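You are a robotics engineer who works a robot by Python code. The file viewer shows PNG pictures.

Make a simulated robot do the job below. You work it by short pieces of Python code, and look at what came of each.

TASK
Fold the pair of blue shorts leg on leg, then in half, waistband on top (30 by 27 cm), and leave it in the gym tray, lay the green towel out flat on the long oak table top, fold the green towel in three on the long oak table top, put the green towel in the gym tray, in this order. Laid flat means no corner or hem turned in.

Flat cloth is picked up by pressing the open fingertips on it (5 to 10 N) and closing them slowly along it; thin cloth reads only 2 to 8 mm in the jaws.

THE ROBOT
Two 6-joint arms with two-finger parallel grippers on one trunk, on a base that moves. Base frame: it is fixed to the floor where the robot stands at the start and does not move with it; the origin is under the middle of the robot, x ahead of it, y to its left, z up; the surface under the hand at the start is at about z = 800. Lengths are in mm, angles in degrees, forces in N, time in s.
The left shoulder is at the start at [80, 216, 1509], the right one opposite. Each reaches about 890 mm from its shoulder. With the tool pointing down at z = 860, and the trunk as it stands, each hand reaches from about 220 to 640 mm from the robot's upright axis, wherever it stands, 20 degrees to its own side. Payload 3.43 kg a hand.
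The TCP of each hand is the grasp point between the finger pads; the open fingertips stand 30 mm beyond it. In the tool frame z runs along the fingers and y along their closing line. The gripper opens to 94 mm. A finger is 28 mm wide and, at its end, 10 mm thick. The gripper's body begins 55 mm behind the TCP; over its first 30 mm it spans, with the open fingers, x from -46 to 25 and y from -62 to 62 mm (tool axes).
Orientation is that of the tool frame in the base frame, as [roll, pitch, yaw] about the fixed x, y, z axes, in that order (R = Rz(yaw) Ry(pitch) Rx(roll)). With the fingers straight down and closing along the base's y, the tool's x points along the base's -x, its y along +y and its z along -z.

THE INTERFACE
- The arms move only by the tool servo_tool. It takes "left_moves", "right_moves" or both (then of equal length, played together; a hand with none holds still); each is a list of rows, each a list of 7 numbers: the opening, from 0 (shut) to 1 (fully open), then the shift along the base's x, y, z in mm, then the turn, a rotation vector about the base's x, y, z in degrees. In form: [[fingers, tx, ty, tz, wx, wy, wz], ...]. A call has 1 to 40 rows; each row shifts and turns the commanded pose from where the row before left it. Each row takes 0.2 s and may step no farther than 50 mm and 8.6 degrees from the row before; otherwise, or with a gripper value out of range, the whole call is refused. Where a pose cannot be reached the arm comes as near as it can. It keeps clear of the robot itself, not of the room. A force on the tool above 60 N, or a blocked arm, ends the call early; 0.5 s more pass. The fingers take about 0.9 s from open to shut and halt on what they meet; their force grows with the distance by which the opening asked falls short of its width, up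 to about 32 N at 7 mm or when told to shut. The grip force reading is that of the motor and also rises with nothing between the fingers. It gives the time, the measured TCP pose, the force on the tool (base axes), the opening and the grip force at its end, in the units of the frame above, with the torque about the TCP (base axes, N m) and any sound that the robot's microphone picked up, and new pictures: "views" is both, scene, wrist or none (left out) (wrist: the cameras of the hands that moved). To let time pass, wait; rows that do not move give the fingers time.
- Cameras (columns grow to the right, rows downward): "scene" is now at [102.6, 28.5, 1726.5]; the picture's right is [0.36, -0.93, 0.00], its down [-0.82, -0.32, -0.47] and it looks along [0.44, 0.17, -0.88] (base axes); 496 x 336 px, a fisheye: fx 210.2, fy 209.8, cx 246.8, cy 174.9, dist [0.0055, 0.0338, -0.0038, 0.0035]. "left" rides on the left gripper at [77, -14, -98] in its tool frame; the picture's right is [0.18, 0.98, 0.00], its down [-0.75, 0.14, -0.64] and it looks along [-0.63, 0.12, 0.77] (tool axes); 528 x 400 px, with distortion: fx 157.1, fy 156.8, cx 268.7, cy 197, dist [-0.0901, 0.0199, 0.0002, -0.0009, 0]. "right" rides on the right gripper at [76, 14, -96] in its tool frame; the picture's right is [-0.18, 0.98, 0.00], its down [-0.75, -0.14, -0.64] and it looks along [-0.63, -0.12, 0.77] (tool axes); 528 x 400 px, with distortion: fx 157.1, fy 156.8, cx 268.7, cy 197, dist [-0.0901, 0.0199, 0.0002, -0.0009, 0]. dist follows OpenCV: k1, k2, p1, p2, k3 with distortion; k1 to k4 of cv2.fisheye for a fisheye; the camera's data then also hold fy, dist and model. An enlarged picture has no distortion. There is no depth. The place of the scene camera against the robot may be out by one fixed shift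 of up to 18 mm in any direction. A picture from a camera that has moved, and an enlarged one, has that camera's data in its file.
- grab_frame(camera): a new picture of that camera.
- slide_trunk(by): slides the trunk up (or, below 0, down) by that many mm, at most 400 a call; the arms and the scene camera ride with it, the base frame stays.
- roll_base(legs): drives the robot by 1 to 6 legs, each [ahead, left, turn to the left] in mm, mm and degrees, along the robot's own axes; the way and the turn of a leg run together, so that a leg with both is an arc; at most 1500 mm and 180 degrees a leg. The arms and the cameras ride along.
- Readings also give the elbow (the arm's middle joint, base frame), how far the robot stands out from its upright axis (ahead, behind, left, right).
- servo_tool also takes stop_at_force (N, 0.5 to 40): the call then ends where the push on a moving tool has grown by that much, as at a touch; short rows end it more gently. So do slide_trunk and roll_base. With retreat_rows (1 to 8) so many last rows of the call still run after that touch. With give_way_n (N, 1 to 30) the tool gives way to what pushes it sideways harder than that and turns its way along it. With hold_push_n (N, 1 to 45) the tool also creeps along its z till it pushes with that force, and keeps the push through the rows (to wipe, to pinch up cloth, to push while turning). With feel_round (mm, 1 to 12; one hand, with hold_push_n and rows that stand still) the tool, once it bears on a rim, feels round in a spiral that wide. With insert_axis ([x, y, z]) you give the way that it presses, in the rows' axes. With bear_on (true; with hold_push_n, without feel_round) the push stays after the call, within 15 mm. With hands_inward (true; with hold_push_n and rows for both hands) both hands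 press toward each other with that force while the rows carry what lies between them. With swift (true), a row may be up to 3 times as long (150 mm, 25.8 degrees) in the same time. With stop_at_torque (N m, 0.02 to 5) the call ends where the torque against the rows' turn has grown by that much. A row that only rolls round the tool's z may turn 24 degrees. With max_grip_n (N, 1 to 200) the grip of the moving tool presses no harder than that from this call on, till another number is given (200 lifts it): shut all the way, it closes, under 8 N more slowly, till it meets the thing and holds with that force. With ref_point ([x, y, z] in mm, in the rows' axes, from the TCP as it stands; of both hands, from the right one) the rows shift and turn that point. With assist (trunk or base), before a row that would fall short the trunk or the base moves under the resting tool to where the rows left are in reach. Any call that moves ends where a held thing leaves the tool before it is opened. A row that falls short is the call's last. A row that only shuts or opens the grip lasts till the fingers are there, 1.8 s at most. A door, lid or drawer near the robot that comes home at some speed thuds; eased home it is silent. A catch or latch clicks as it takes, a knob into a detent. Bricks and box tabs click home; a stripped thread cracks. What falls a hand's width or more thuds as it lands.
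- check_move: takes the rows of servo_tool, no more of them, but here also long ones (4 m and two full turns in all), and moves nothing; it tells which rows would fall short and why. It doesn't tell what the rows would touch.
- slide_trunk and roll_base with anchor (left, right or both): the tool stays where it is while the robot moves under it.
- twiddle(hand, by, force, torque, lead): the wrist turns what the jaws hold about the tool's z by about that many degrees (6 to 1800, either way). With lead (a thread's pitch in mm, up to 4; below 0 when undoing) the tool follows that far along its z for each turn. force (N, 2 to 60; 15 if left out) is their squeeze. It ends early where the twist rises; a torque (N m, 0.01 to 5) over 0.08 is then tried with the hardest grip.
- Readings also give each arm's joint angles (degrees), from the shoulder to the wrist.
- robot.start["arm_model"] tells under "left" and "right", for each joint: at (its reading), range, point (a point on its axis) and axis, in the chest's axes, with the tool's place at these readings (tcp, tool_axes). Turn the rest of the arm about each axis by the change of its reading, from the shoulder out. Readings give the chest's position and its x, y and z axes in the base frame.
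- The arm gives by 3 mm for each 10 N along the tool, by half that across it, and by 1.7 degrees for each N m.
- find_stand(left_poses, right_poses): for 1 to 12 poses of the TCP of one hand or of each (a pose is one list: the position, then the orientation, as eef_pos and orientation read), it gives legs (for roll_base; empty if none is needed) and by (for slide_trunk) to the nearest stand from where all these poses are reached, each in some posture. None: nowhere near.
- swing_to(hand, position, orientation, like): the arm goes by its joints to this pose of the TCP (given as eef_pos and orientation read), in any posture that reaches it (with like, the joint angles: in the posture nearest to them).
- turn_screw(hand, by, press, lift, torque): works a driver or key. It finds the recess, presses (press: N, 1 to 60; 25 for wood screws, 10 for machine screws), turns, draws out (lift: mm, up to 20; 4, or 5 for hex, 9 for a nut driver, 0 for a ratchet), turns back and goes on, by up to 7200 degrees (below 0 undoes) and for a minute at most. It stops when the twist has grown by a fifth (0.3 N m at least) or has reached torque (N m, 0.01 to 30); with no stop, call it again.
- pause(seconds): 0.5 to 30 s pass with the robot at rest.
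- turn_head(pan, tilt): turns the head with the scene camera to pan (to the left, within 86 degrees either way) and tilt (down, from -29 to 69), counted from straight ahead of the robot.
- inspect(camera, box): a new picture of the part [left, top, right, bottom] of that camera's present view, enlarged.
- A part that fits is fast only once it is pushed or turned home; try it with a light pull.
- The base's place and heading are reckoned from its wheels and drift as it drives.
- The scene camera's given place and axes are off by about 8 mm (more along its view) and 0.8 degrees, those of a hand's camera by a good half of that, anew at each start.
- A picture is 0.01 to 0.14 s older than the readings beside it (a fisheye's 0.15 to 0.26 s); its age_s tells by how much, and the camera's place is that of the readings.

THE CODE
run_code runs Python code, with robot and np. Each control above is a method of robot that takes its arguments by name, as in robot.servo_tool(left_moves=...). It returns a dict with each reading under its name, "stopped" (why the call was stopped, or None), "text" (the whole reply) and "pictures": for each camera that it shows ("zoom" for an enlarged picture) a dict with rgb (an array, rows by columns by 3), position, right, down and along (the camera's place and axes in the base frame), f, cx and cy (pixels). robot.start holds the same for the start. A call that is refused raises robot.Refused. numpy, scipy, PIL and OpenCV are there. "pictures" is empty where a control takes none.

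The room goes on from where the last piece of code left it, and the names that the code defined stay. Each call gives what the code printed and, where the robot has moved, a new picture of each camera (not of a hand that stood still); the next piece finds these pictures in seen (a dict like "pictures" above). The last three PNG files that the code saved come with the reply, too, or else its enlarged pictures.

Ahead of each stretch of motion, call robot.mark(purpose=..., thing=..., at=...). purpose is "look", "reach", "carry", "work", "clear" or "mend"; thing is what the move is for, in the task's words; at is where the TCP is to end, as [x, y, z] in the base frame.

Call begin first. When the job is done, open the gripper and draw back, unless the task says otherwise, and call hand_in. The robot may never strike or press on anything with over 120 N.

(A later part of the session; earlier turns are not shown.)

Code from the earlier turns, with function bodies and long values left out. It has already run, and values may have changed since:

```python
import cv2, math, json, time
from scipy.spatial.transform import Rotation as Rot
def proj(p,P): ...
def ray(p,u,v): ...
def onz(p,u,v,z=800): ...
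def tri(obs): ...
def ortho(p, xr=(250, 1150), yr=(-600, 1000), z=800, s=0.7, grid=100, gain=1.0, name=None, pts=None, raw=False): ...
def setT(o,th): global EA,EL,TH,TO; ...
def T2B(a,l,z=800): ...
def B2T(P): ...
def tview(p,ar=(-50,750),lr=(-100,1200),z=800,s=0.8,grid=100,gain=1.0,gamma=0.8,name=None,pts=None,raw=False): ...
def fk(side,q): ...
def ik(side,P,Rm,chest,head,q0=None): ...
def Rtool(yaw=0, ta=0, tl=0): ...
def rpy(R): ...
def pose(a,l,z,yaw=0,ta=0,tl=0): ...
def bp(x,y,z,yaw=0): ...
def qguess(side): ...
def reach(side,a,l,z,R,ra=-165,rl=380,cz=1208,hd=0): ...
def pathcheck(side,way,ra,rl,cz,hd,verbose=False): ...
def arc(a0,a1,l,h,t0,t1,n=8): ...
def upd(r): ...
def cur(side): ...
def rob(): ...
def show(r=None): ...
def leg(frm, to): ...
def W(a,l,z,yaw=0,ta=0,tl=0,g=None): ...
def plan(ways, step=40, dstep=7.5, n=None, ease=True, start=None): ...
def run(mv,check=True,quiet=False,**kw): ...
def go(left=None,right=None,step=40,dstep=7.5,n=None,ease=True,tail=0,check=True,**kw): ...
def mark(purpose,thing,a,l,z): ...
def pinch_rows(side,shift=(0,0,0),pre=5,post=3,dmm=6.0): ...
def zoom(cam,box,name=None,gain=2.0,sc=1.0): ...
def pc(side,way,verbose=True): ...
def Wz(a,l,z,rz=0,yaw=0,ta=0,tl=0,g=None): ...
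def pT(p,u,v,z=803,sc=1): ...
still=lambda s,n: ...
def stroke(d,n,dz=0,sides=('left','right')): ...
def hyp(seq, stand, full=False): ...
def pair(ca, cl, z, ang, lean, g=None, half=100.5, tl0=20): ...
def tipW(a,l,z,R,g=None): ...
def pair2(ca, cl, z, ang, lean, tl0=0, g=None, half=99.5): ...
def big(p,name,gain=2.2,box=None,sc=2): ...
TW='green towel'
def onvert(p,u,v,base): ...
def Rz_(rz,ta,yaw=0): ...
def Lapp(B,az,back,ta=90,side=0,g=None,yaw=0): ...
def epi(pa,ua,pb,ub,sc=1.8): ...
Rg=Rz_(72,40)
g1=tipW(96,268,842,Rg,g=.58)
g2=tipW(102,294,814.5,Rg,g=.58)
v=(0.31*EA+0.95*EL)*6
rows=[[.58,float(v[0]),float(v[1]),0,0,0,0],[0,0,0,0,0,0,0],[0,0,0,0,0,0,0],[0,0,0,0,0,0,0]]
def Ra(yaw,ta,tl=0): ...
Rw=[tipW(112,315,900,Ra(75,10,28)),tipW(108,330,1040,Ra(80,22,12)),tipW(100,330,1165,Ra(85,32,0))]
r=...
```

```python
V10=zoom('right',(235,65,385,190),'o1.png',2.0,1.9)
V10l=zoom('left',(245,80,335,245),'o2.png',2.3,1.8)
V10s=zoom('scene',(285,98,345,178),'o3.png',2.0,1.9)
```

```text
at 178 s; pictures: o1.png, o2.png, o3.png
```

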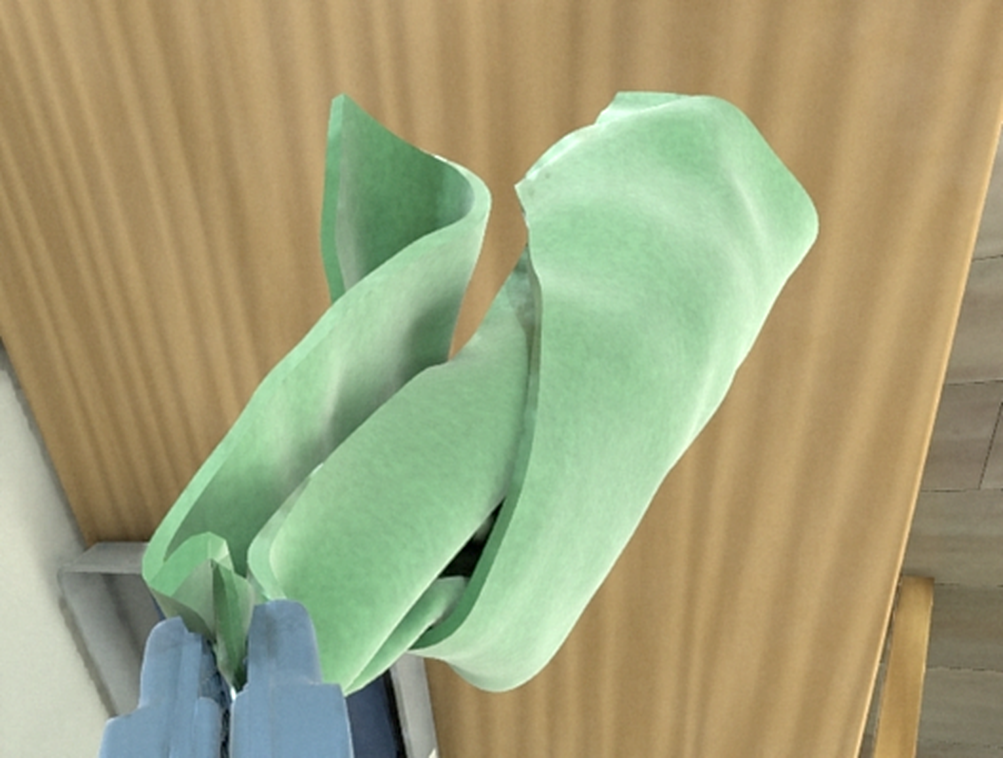

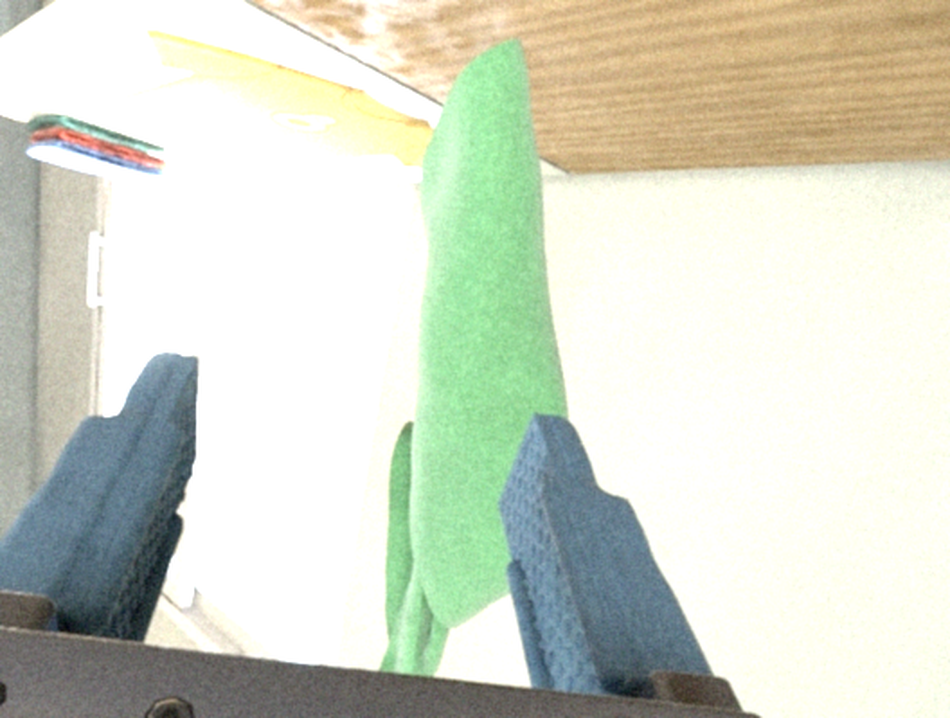

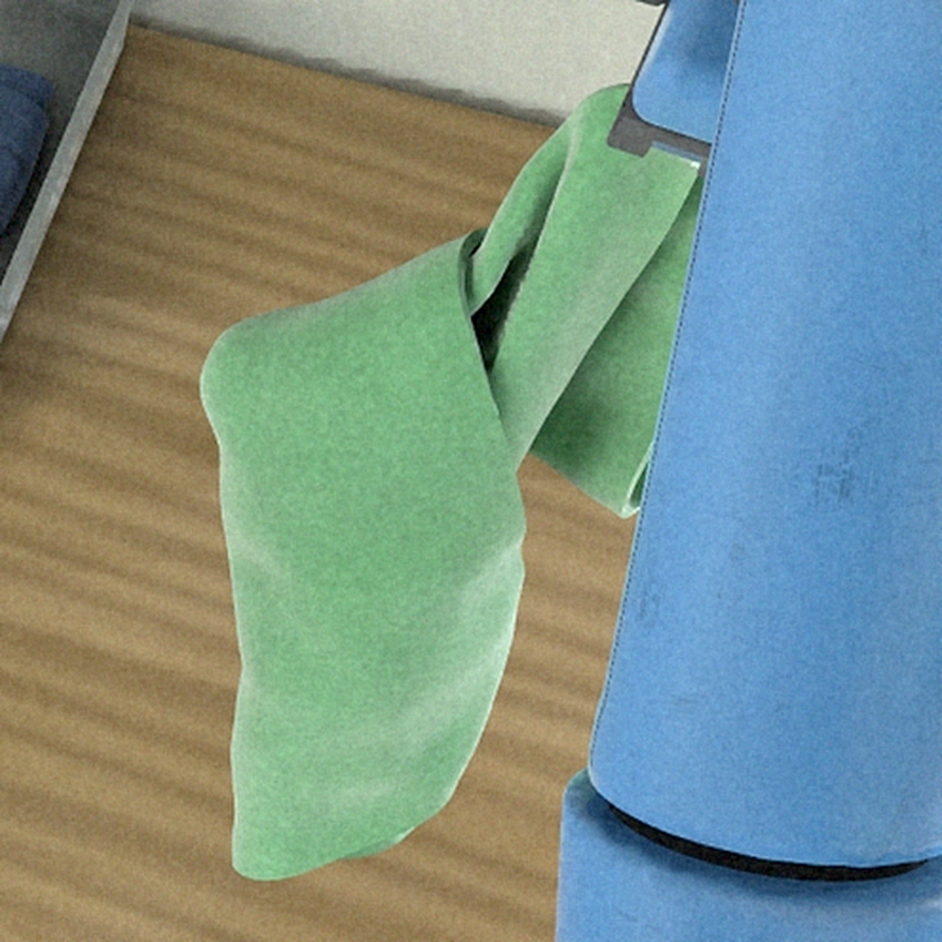

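```python
tipR=cur('right')[0]+30*cur('right')[1][:,2]; print('hold',np.round(B2T(tipR)))
def t3(*obs):
    X,res=tri([(p,u/s,v/s) for p,u,v,s in obs]); return np.round(B2T(X)),round(np.linalg.norm(X-tipR)),[[float(y) for y in x] for x in res]
print('flap U',t3((V10,485,195,1.9),(V10s,627,516,1.9),(V10l,408,423,1.8)))
print('bottom',t3((V10s,250,878,1.9),(V10l,517,42,1.8)))
print('cuff top left',t3((V10s,215,345,1.9),(V10l,450,627,1.8),(V10,500,688,1.9)))
print('cuff hem top',t3((V10s,475,235,1.9),(V10,425,648,1.9)))
print('pierce',t3((V10s,524,560,1.9),(V10,520,190,1.9)))
for z in (1120,1090,1060,1030):
    X=onz(V10,342/1.9,97/1.9,z); print(np.round(B2T(X)),round(np.linalg.norm(X-tipR)),'left',np.round(proj(V10l,X)*1.8),'scene',np.round(proj(V10s,X)*1.9))
V11=zoom('right',(290,75,345,125),'o1.png',2.0,1.7)
```

```text
hold [ 100.  330. 1294.]
flap U (array([ 114.,  290., 1116.]), 183, [[9.0, -21.0], [-6.2, -5.4], [2.6, 2.1]])
bottom (array([ 51., 362., 923.]), 375, [[-3.0, -9.5], [-8.0, -6.5]])
cuff top left (array([  74.,  412., 1196.]), 130, [[45.2, -7.2], [22.2, -0.4], [45.4, 15.6]])
cuff hem top (array([ 103.,  371., 1226.]), 80, [[-0.1, -0.6], [0.6, -0.5]])
pierce (array([ 129.,  306., 1060.]), 236, [[-0.8, -1.0], [0.8, -1.7]])
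[ 155.  267. 1120.] 193 left [430. 426.] scene [704. 430.]
[ 171.  268. 1090.] 225 left [453. 387.] scene [675. 452.]
[ 186.  269. 1060.] 257 left [476. 348.] scene [647. 473.]
[ 202.  270. 1030.] 289 left [499. 309.] scene [622. 492.]
at 178 s; pictures: o1.png
```

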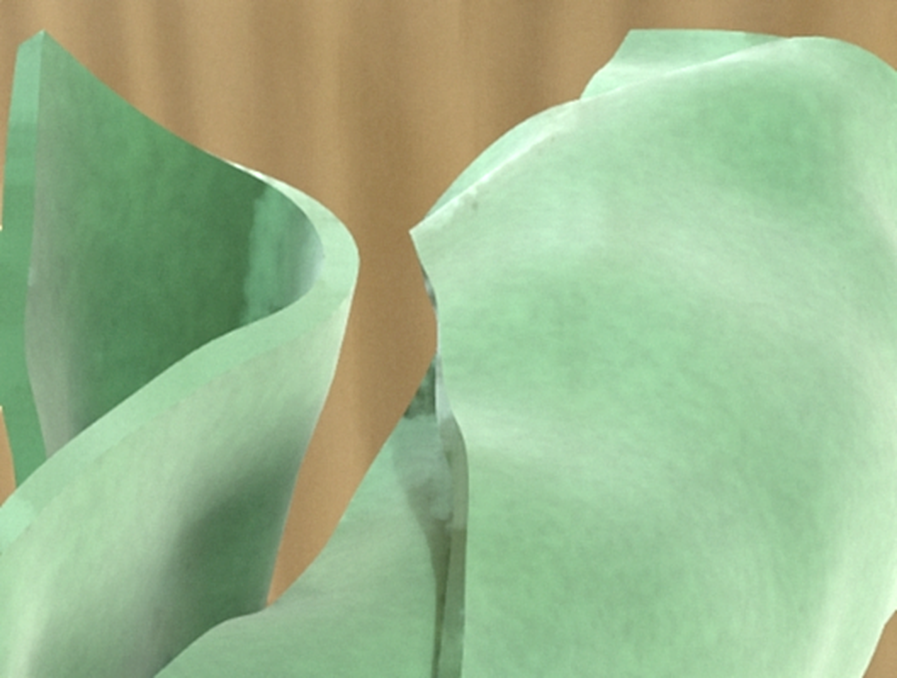

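```python
mark('reach',TW,20,350,1095)
Rw=[tipW(100,330,1294,Ra(35,32,0)),tipW(100,330,1294,Ra(-15,32,0)),tipW(100,330,1294,Ra(-65,32,0))]
pc('right',Rw)
r=go(right=Rw,step=30,dstep=8.2,tail=4)
V12=zoom('left',(220,70,360,250),'o1.png',2.0,1.8)
V12s=zoom('scene',(280,95,360,190),'o2.png',2.0,1.8)
V12r=zoom('right',(150,40,380,220),'o3.png',2.0,1.8)
```

```text
right [  84.  330. 1319.] err 0 [ -19.   40.  105.  -11. -114.  -23.] elbow [-226.  260. 1255.] cam [ -21.  286. 1369.]
    right [  84.  330. 1319.] err 0 [ -19.   40.  105.  -11. -114.   27.] elbow [-226.  260. 1255.] cam [ -31.  350. 1363.]
    right [  84.  330. 1319.] err 0 [ -19.   40.  105.  -11. -114.   77.] elbow [-226.  260. 1255.] cam [   5.  400. 1385.]
stopped: None | t 183.2
  left T [-110.4  503.2 1085.1] z [ 0.56 -0.73 -0.38] y [0.79 0.61 0.  ] F [-2.9, 1.7, 0.4] w 74.8 g 0.1 q [ 12. -17. 116.  62. -70. -71.]
  right T [  84.   330.  1320.1] z [ 0.53  0.   -0.85] y [0.77 0.42 0.48] F [-0.3, 1.8, 0.4] w 6.2 g 16.7 q [ -20.   40.  104.  -11. -114.   77.]
  robot T [-5.522e+02  3.902e+02 -3.000e-01] chest 1508.2
at 185 s; pictures: scene, right, o1.png, o2.png, o3.png
```

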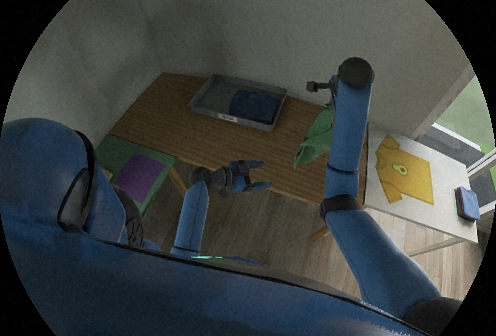

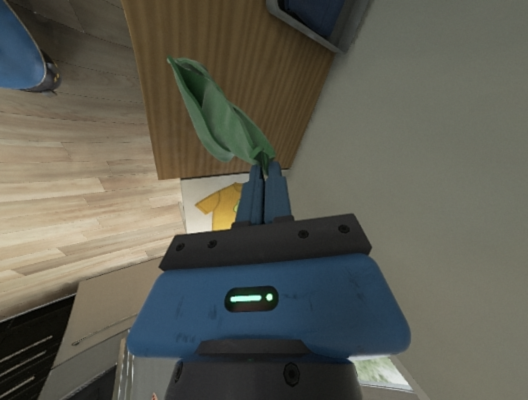

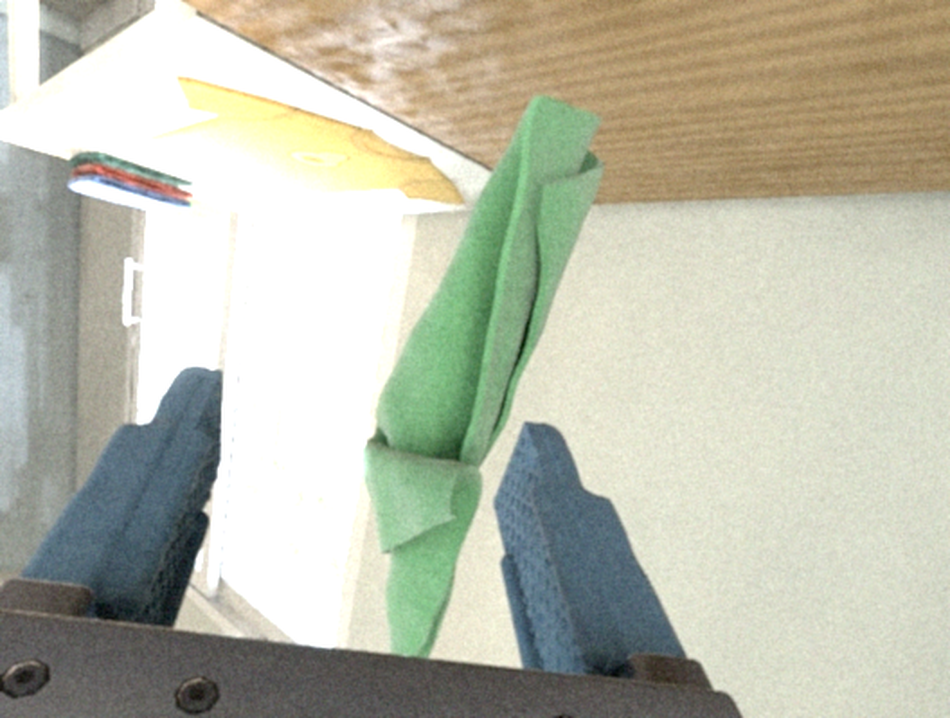

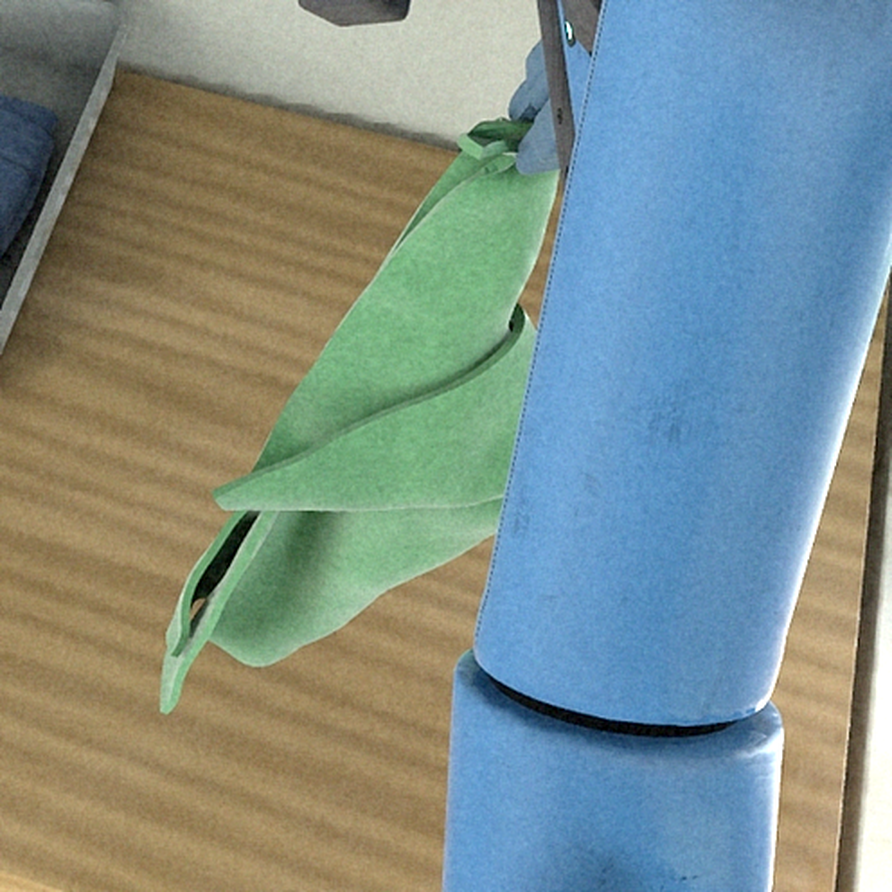

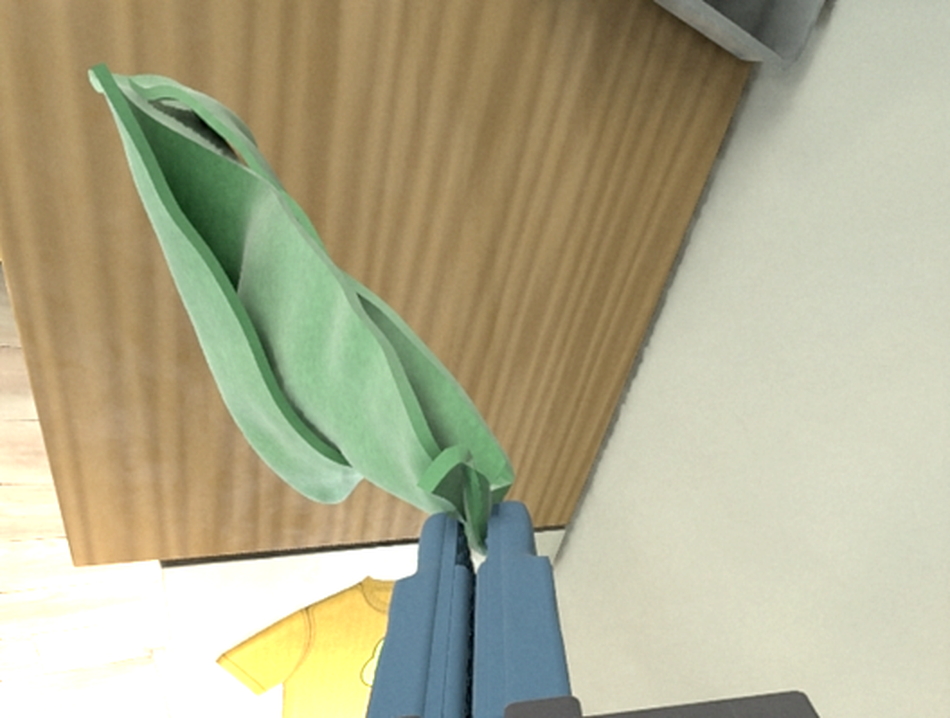

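```python
tipR=cur('right')[0]+30*cur('right')[1][:,2]
V13=zoom('left',(262,170,312,235),'o1.png',2.2,1.8)
V14=zoom('left',(280,85,330,150),'o2.png',2.2,1.8)
V13r=zoom('right',(160,50,250,140),'o3.png',2.2,1.8)
for nm,uv in dict(Q=(215,495),low1=(166,712),low2=(178,652),cufftop=(520,312)).items():
    d=ray(V12s,uv[0]/1.8,uv[1]/1.8); print(nm)
    for z in (1200,1160,1120,1080,1040,1000,960,920):
        X=V12s['position']+d*(z-V12s['position'][2])/d[2]
        print('  ',np.round(B2T(X)),round(np.linalg.norm(X-tipR)),'left',np.round(proj(V12,X)*1.8),'right',np.round(proj(V12r,X)*1.8))
```

```text
Q
   [ -26.  402. 1200.] 173 left [341. 651.] right [-395. -114.]
   [   6.  401. 1160.] 179 left [401. 566.] right [-86. -12.]
   [  38.  400. 1120.] 198 left [457. 487.] right [73. 41.]
   [  71.  398. 1080.] 227 left [509. 413.] right [170.  73.]
   [ 103.  397. 1040.] 263 left [558. 345.] right [235.  95.]
   [ 135.  396. 1000.] 304 left [603. 281.] right [281. 110.]
   [168. 395. 960.] 348 left [646. 221.] right [317. 122.]
   [200. 394. 920.] 393 left [686. 164.] right [344. 131.]
low1
   [-125.  395. 1200.] 252 left [127. 701.] right [-2812.  -749.]
   [-100.  393. 1160.] 249 left [194. 594.] right [-1170.  -281.]
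   [ -75.  392. 1120.] 255 left [258. 493.] right [-621. -125.]
   [ -50.  390. 1080.] 269 left [319. 397.] right [-346.  -46.]
   [ -25.  388. 1040.] 290 left [376. 306.] right [-181.    1.]
   [  -1.  386. 1000.] 316 left [431. 220.] right [-71.  32.]
   [ 24. 385. 960.] 347 left [483. 137.] right [ 7. 54.]
   [ 49. 383. 920.] 382 left [532.  59.] right [66. 71.]
low2
   [ -99.  397. 1200.] 230 left [193. 686.] right [-1740.  -476.]
   [ -72.  396. 1160.] 228 left [259. 586.] right [-767. -186.]
   [ -45.  394. 1120.] 236 left [321. 492.] right [-382.  -71.]
   [ -19.  393. 1080.] 253 left [380. 403.] right [-176.  -10.]
   [   8.  391. 1040.] 278 left [435. 319.] right [-48.  28.]
   [  35.  390. 1000.] 308 left [487. 239.] right [39. 54.]
   [ 62. 388. 960.] 342 left [536. 164.] right [103.  73.]
   [ 88. 387. 920.] 379 left [583.  92.] right [151.  87.]
cufftop
   [ 107.  309. 1200.] 97 left [407. 549.] right [362. 452.]
   [ 149.  301. 1160.] 146 left [447. 492.] right [412. 428.]
   [ 192.  293. 1120.] 201 left [484. 441.] right [446. 412.]
   [ 234.  285. 1080.] 257 left [517. 394.] right [471. 400.]
   [ 277.  276. 1040.] 315 left [548. 351.] right [489. 391.]
   [ 319.  268. 1000.] 372 left [576. 311.] right [504. 384.]
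   [361. 260. 960.] 431 left [601. 275.] right [516. 379.]
   [404. 252. 920.] 489 left [625. 241.] right [525. 374.]
at 185 s; pictures: o1.png, o2.png, o3.png
```

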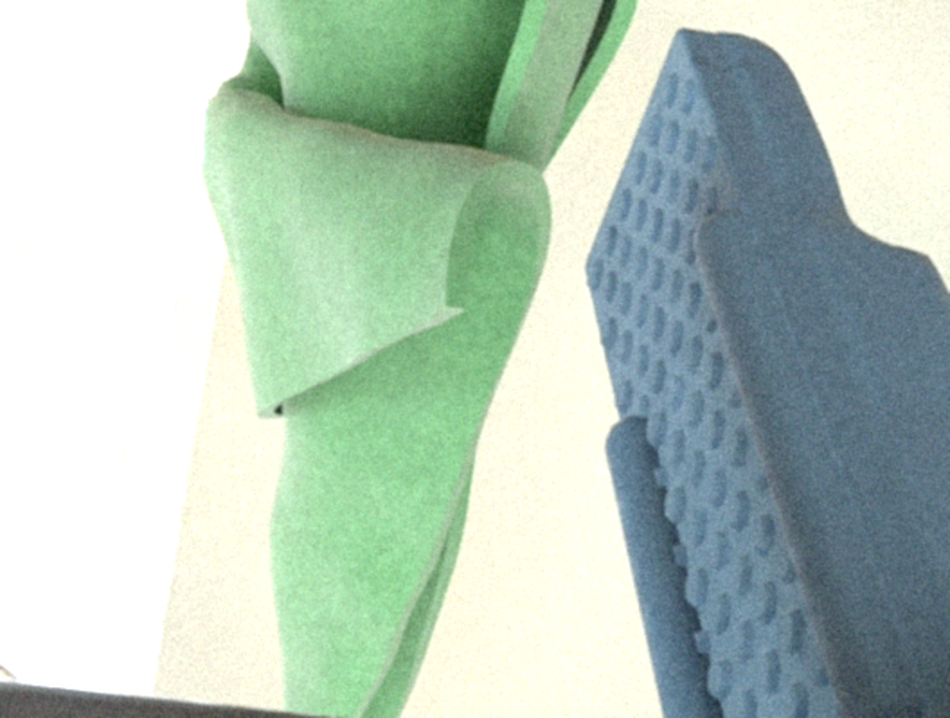

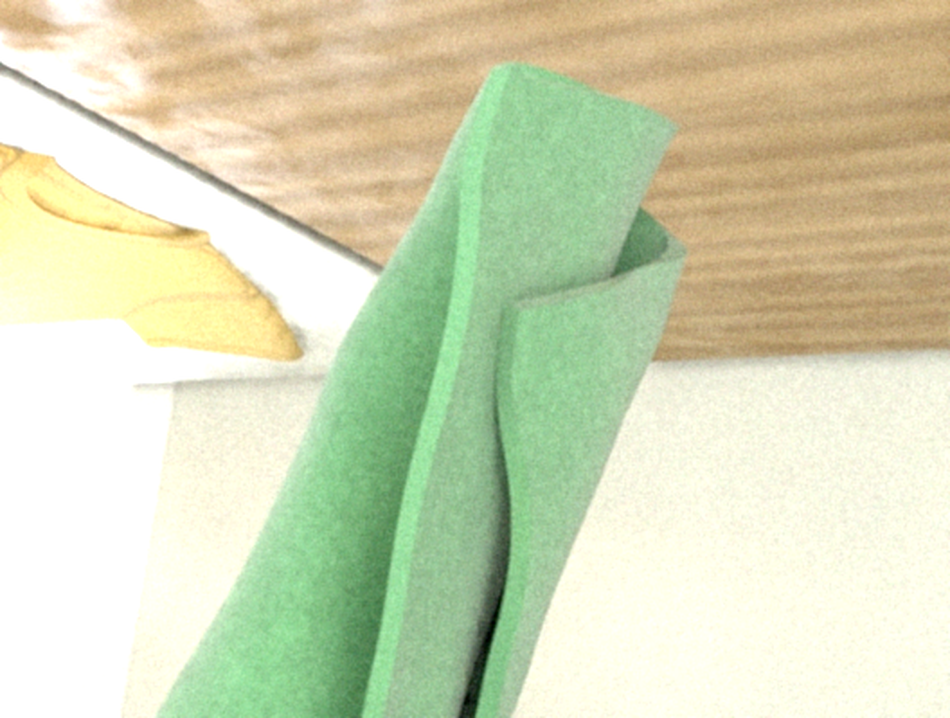

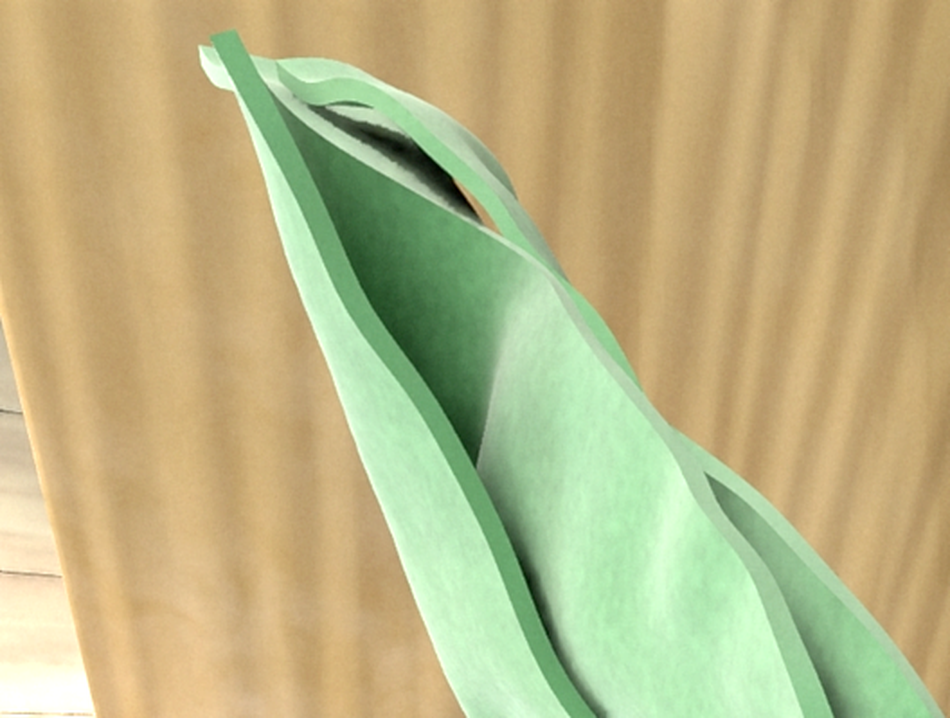

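```python
print('Q',t3((V13,453,313,1.8),(V13r,224,35,1.8)))
print('Q with scene',t3((V13,453,313,1.8),(V13r,224,35,1.8),(V12s,215,495,1.8)))
def curve3(pa,ptsa,pb,polyb,sa=1.8,sb=1.8):
    polyb=np.array(polyb,float); t=np.linspace(0,1,30)[:,None]
    dense=np.vstack([polyb[i]*(1-t)+polyb[i+1]*t for i in range(len(polyb)-1)])
    for u,v in ptsa:
        d=ray(pa,u/sa,v/sa); X=pa['position']+np.linspace(150,600,901)[:,None]*d
        q=proj(pb,X)*sb; D=np.linalg.norm(q[:,None]-dense[None],axis=2).min(1); i=D.argmin()
        print('   ',(u,v),np.round(B2T(X[i])),round(D[i],1))
print('top hem'); curve3(V13,[(453,313),(400,340),(350,368),(300,398)],V13r,[(224,35),(290,160),(355,300),(430,400),(490,530),(540,660),(570,715)])
print('descending hem'); curve3(V13,[(520,168),(546,200),(540,270),(500,370),(470,460),(440,550)],V13r,[(265,80),(330,135),(400,185),(490,235),(560,290),(640,400),(700,480),(770,600)])
print('U bottom', [np.round(B2T(V13['position']+ray(V13,495/1.8,168/1.8)*s)) for s in (280,300,320)])
print('cam',np.round(B2T(V13['position'])))
```

```text
Q (array([  43.,  396., 1140.]), 178, [[4.6, 1.1], [-3.7, 4.9]])
Q with scene (array([  38.,  399., 1133.]), 186, [[3.1, -12.9], [-32.9, -17.9], [4.6, -9.5]])
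top hem
    (453, 313) [  48.  390. 1142.] 1.8
    (400, 340) [  56.  372. 1155.] 1.2
    (350, 368) [  71.  346. 1172.] 0.5
    (300, 398) [  77.  327. 1188.] 0.9
descending hem
    (520, 168) [  62.  388. 1114.] 0.5
    (546, 200) [ 128.  345. 1136.] 0.3
    (540, 270) [  86.  380. 1139.] 0.3
    (500, 370) [  74.  384. 1159.] 0.5
    (470, 460) [ 103.  360. 1194.] 0.7
    (440, 550) [  95.  362. 1214.] 0.6
U bottom [array([  18.,  417., 1105.]), array([  33.,  405., 1109.]), array([  49.,  393., 1112.])]
cam [-195.  590. 1051.]
at 185 s; pictures: none, as the robot has not moved
```

```python
def Rroll(az,ta,roll): return Rz_(az,ta)@Rot.from_euler('z',roll,degrees=True).as_matrix()
Rq=Rroll(-60,90,-180)
dq=np.array([math.cos(math.radians(-60)),math.sin(math.radians(-60))])
tq=np.array([46.5,362.5]); pre=tq-75*dq
Lw=[tipW(-60,470,1095,Rroll(-54,74,-60),g=.7),tipW(-25,452,1117,Rroll(-57,82,-120),g=.55),tipW(pre[0],pre[1],1137,Rq,g=.43)]
pc('left',Lw+[tipW(tq[0],tq[1],1137,Rq)])
mark('reach',TW,32,388,1137)
r=go(left=Lw,step=30,dstep=8.3)
V15=zoom('left',(190,80,350,220),'o1.png',2.0,1.8)
V15r=zoom('right',(110,10,290,170),'o2.png',2.0,1.8)
V15s=zoom('scene',(255,110,345,190),'o3.png',2.0,1.6)
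```

```text
left [ -77.  493. 1103.] err 0 [ 10. -12. 111.  68. -68. -13.] elbow [-508.  599. 1146.] cam [-193.  539. 1093.]
    left [ -41.  477. 1121.] err 0 [  8.  -5. 103.  78. -66.  42.] elbow [-469.  606. 1144.] cam [-147.  517. 1173.]
    left [  -6.  453. 1137.] err 0 [  4.   1.  94.  88. -64.  95.] elbow [-427.  608. 1147.] cam [ -55.  538. 1214.]
    left [  32.  388. 1137.] err 0 [ -5.   7.  86.  87. -54.  95.] elbow [-389.  597. 1154.] cam [ -17.  473. 1214.]
stopped: None | t 191.3
  left T [  -5.8  453.1 1136.5] z [ 0.5  -0.87 -0.  ] y [-0.87 -0.5  -0.  ] F [-2.9, 2.7, 0.3] w 41.8 g 0.0 q [  4.   1.  94.  88. -64.  95.]
  right T [  84.   329.9 1320.1] z [ 0.53  0.   -0.85] y [0.77 0.42 0.48] F [-0.2, 1.8, 0.4] w 6.2 g 16.4 q [ -20.   40.  104.  -11. -114.   77.]
  robot T [-5.521e+02  3.902e+02 -3.000e-01] chest 1508.2
at 191 s; pictures: scene, left, o1.png, o2.png, o3.png
```

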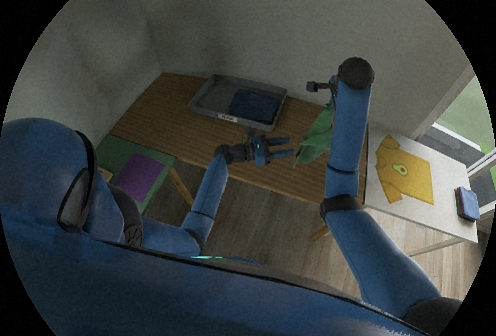

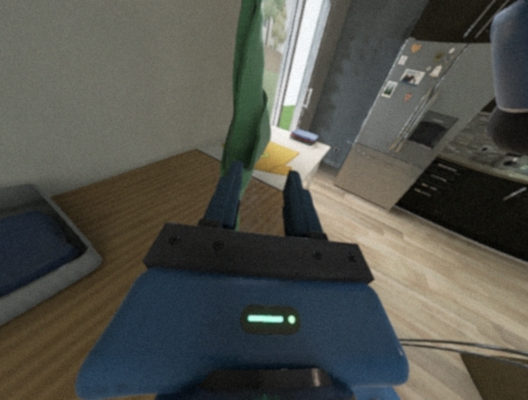

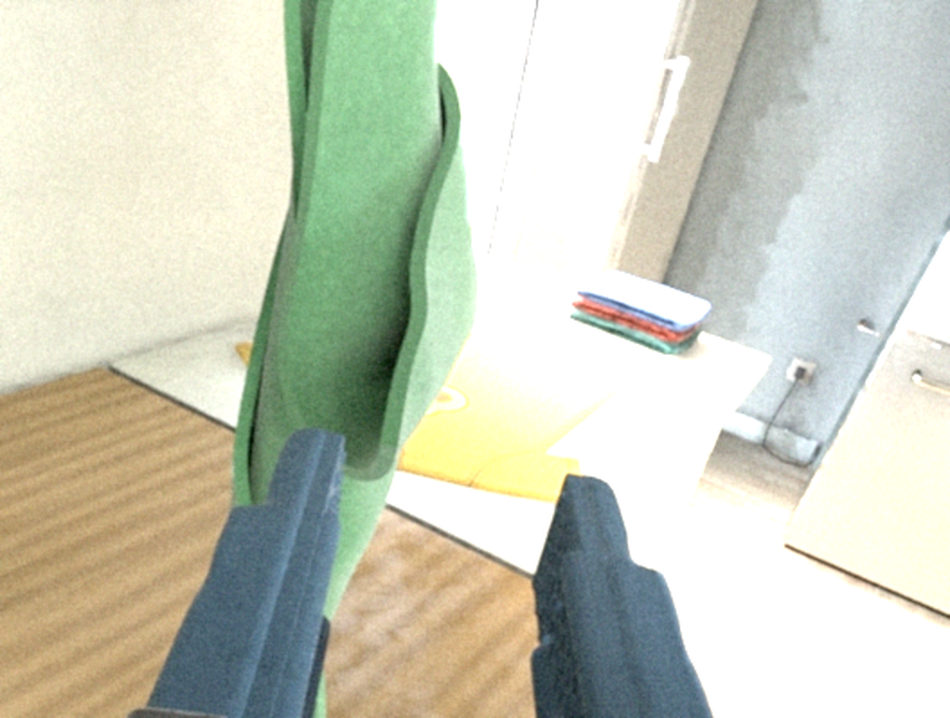

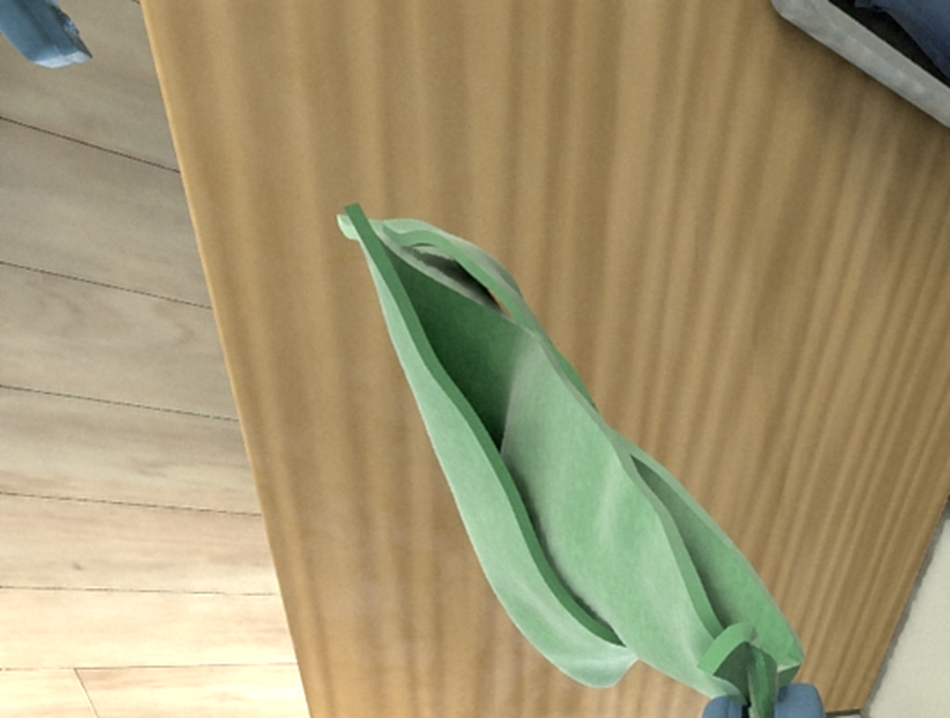

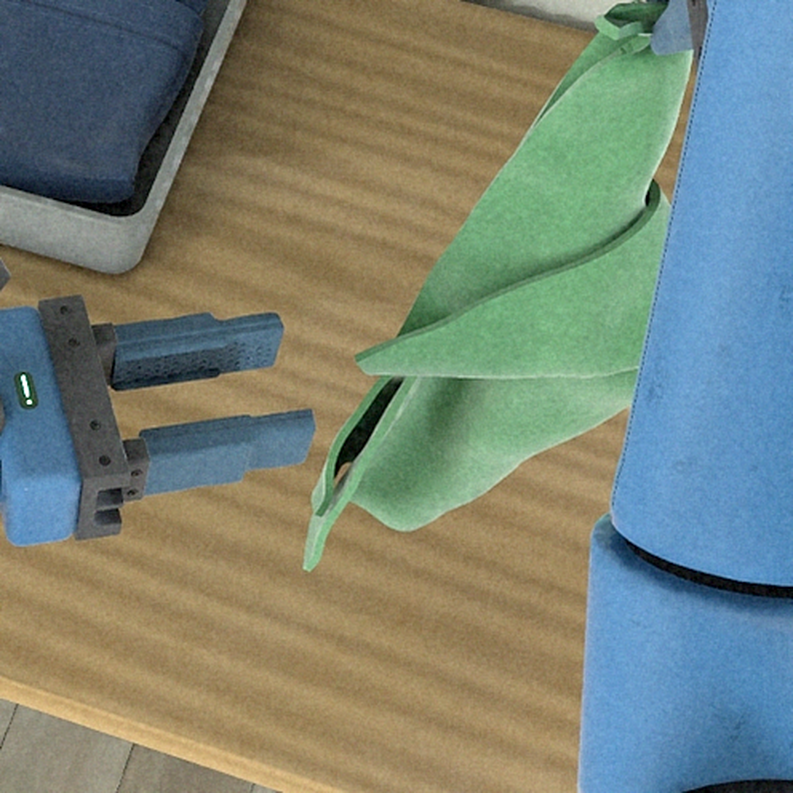

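```python
def tool(side,X):
    p,R=cur(side); return np.round(R.T@(X-p),1)
X,res=tri([(V15,402/1.8,368/1.8),(V15r,352/1.8,205/1.8),(V13,453/1.8,313/1.8)]); print(np.round(B2T(X)),res,tool('left',X))
X,res=tri([(V15,402/1.8,368/1.8),(V13,453/1.8,313/1.8)]); print(np.round(B2T(X)),res,tool('left',X))
X,res=tri([(V15,365/1.8,474/1.8),(V13,505/1.8,165/1.8)]); print('U',np.round(B2T(X)),res,tool('left',X))
p,R=cur('left')
def on_toolx(cam,u,v,x):
    d=ray(cam,u/1.8,v/1.8); t=(x-(cam['position']-p)@R[:,0])/(d@R[:,0]); return tool('left',cam['position']+t*d)
print('top hem',on_toolx(V15,417,300,18),on_toolx(V15,420,230,35))
print('desc hem',on_toolx(V15,280,370,0),on_toolx(V15,285,260,25))
print('finger check',on_toolx(V15,344,437,12),on_toolx(V15,566,477,12))
```

```text
[  44.  396. 1139.] [array([3.2, 0.3]), array([0.3, 1.6]), array([5. , 0.6])] [  3.  -14.3  73.9]
[  44.  395. 1139.] [array([ 3.1, -1.1]), array([ 4. , -1.2])] [  3.  -14.5  75.5]
U [  48.  398. 1110.] [array([ 5. , -1.7]), array([ 7.4, -1.6])] [-26.5 -19.3  75. ]
top hem [ 18.  -14.4  77.1] [ 35.  -15.8  67.4]
desc hem [ -0.  -42.9  67.6] [ 25.  -42.   64.8]
finger check [ 12.  -23.4  19.4] [12.  16.  18.3]
at 191 s; pictures: none, as the robot has not moved
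```

```python
p,R=cur('left')
r=go(left=[(p+77*R[:,2]+1.5*R[:,0]+1*R[:,1],R,.43)],step=18,quiet=True)
V16=zoom('left',(190,80,350,220),'o1.png',2.0,1.5)
```

```text
at 193 s; pictures: scene, left, o1.png
```

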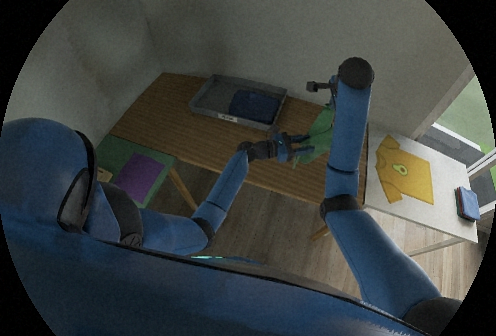

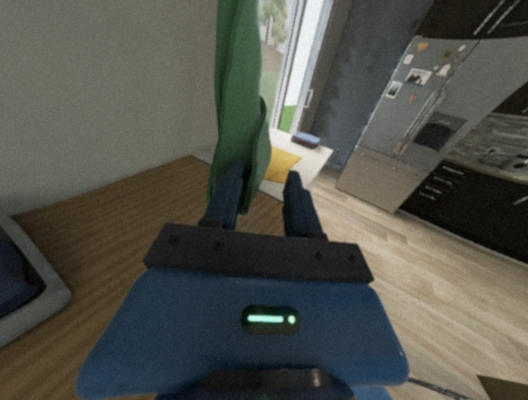

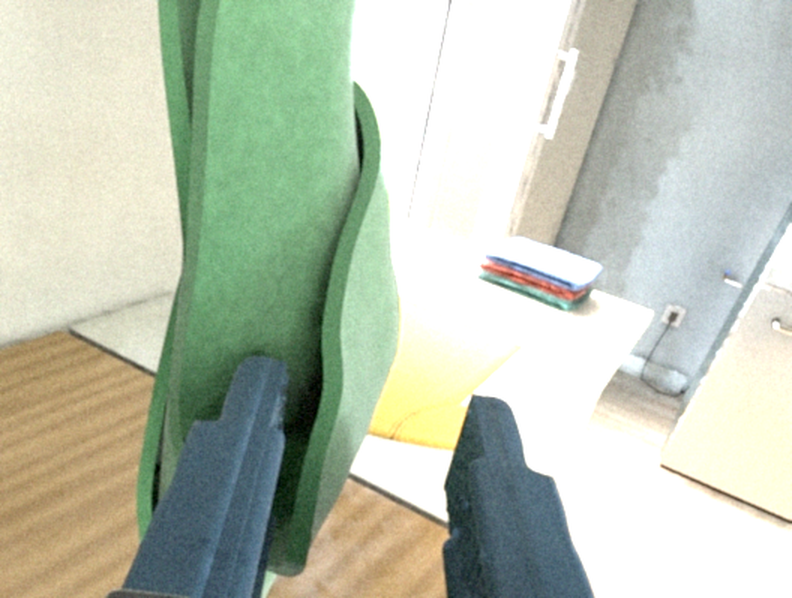

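```python
r=run(dict(left_moves=[[0,0,0,0,0,0,0]]*3),check=False,max_grip_n=18)
V16=zoom('left',(190,80,350,220),'o1.png',2.0,1.5)
V16s=zoom('scene',(255,100,345,190),'o3.png',2.0,1.6)
```

```text
stopped: None | t 195.6
  left T [  31.9  385.9 1138. ] z [ 0.5  -0.87 -0.  ] y [-0.87 -0.5  -0.  ] F [-5.2, 4.1, -0.9] w 6.6 g 21.4 q [ -6.   8.  86.  87. -54.  95.]
  right T [  84.   329.9 1320.1] z [ 0.53  0.   -0.85] y [0.77 0.42 0.48] F [-0.2, 1.7, 0.5] w 6.2 g 16.5 q [ -20.   40.  104.  -11. -114.   77.]
  robot T [-5.522e+02  3.902e+02 -3.000e-01] chest 1508.2
at 196 s; pictures: scene, left, o1.png, o3.png
```

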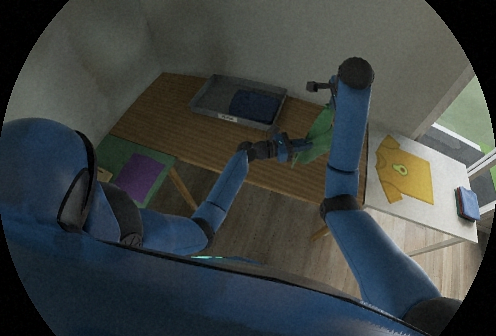

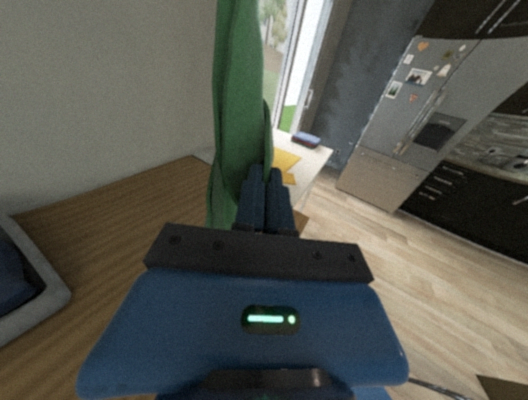

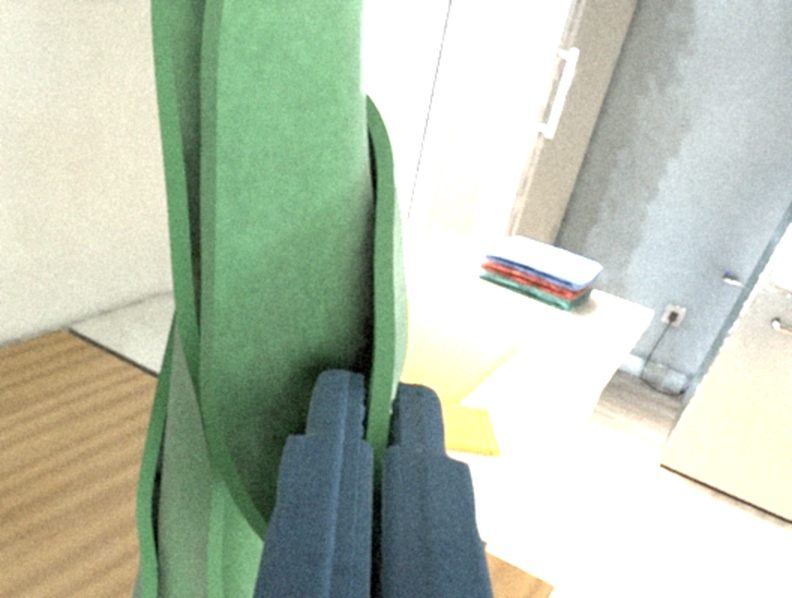

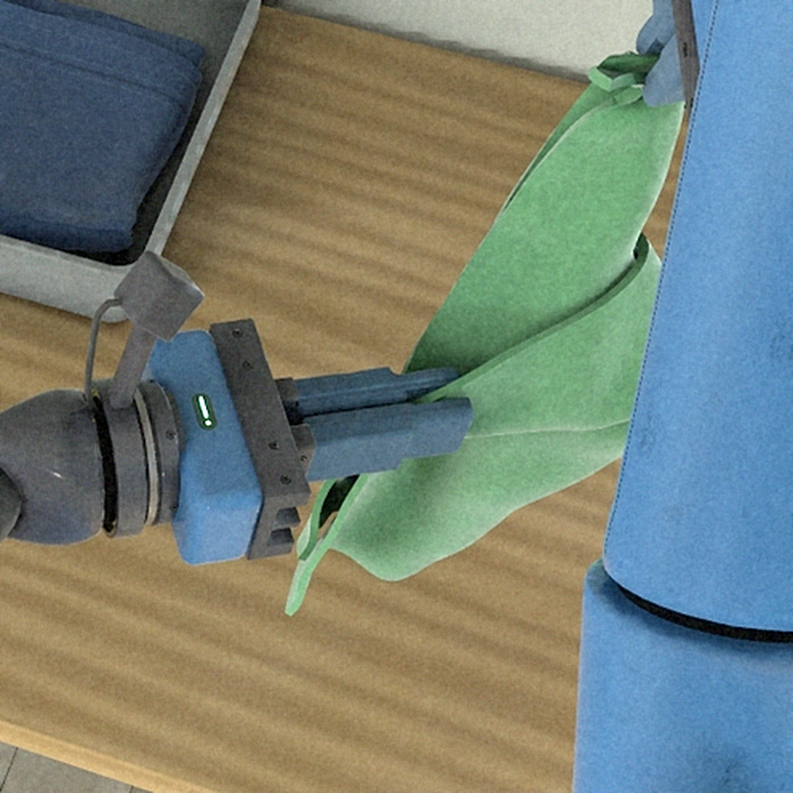

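```python
mark('work',TW,80,555,1315)
Lw=[tipW(25,355,1122,Rroll(-60,90,-90)),tipW(15,378,1107,Rroll(-60,85,0)),tipW(45,470,1172,Rz_(-62,62)),tipW(95,535,1290,Ra(-90,33,-25))]
pc('left',Lw)
r=go(left=Lw,step=28,dstep=8.2,tail=3)
V17s=zoom('scene',(235,80,365,200),'o3.png',2.0,1.8)
```

```text
left [  10.  381. 1122.] err 0 [ -7.   4.  88.  89. -53.   2.] elbow [-409.  598. 1150.] cam [-106.  427. 1122.]
    left [   0.  404. 1110.] err 0 [ -4.   2.  91.  82. -57. -83.] elbow [-420.  602. 1148.] cam [ -52.  494. 1041.]
    left [  33.  493. 1186.] err 0 [  7.  14. 104.  55. -86. -55.] elbow [-348.  619. 1166.] cam [ -25.  602. 1164.]
    left [  79.  547. 1313.] err 0 [   3.   34.  112.   27. -109.  -76.] elbow [-241.  618. 1227.] cam [  37.  656. 1355.]
stopped: None | t 205.6
  left T [  79.   546.7 1312.9] z [ 0.53 -0.4  -0.75] y [0.84 0.12 0.53] F [-2.1, 3.2, -0.2] w 6.6 g 20.5 q [   4.   34.  112.   27. -109.  -76.]
  right T [  84.   329.9 1320.2] z [ 0.53 -0.   -0.85] y [0.77 0.42 0.48] F [-0.1, 1.9, 0.7] w 6.2 g 16.4 q [ -20.   40.  104.  -11. -114.   77.]
  robot T [-5.522e+02  3.902e+02 -3.000e-01] chest 1508.2
at 206 s; pictures: scene, left, o3.png
```

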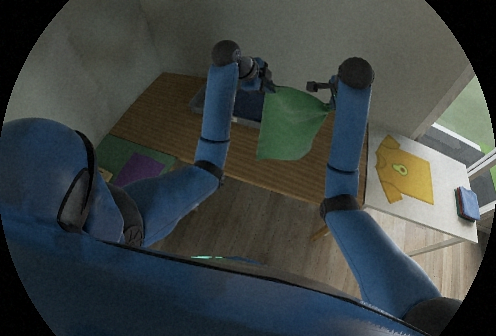

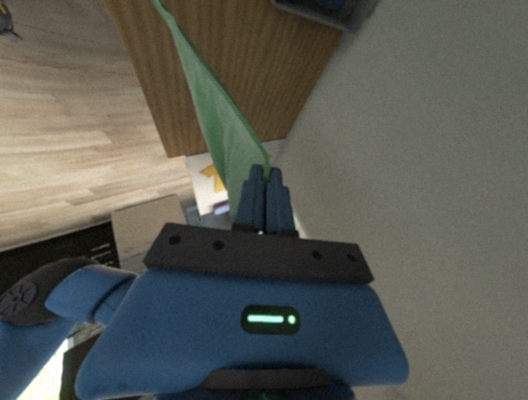

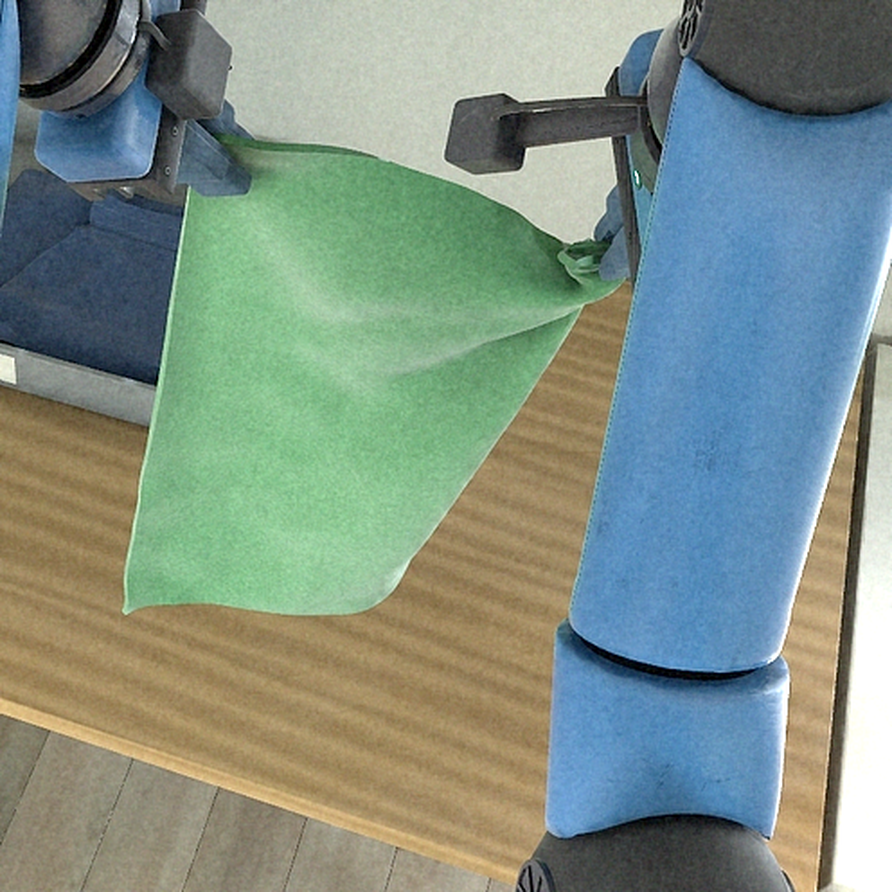

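```python
mark('mend',TW,95,365,1130)
Lw=[tipW(92,505,1308,Ra(-90,36,-22)),tipW(90,470,1322,Ra(-90,38,-15))]
Rw=[tipW(98,325,1205,Rroll(55,50,165)),tipW(95,392,1128,Rroll(75,80,180))]
pc('left',Lw);pc('right',Rw)
print(robot.check_move(**plan(dict(left=Lw,right=Rw),step=25,dstep=7))['text'])
```

```text
left [  75.  516. 1330.] err 0 [  -2.   34.  115.   20. -109.  -74.] elbow [-238.  595. 1229.] cam [  28.  621. 1376.]
    left [  72.  477. 1345.] err 0 [ -10.   36.  116.    8. -111.  -74.] elbow [-232.  560. 1237.] cam [  19.  575. 1400.]
    right [  85.  306. 1224.] err 0 [ -1.  26. 101.  39. -91. 124.] elbow [-283.  175. 1198.] cam [  53.  295. 1344.]
    right [  87.  363. 1133.] err 0 [  0.  26.  66.  79. -76.  94.] elbow [-283.  172. 1198.] cam [  66.  283. 1226.]
every row is in reach
at 207 s; pictures: scene
```

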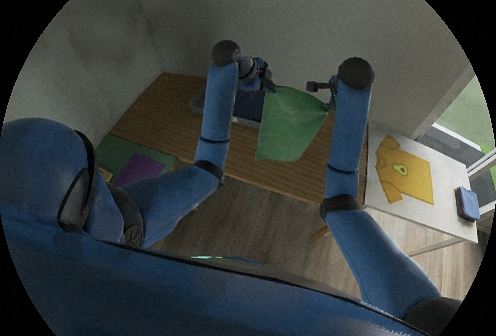

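```python
r=go(left=Lw,right=Rw,step=25,dstep=7,tail=2)
V18=zoom('right',(170,40,370,230),'o1.png',2.2,1.6)
V18s=zoom('scene',(245,80,365,200),'o3.png',2.0,1.8)
```

```text
stopped: None | t 212.1
  left T [  71.7  477.9 1344.4] z [ 0.61 -0.24 -0.76] y [0.79 0.08 0.61] F [0.2, 0.7, -0.4] w 6.6 g 20.7 q [ -10.   36.  116.    8. -111.  -74.]
  right T [  87.2  363.3 1133.6] z [ 0.26  0.95 -0.17] y [ 0.97 -0.26 -0.  ] F [-3.5, 8.7, 5.9] w 5.9 g 15.9 q [  0.  26.  66.  79. -76.  94.]
  robot T [-5.522e+02  3.902e+02 -3.000e-01] chest 1508.2
at 213 s; pictures: scene, right, left, o1.png, o3.png
```

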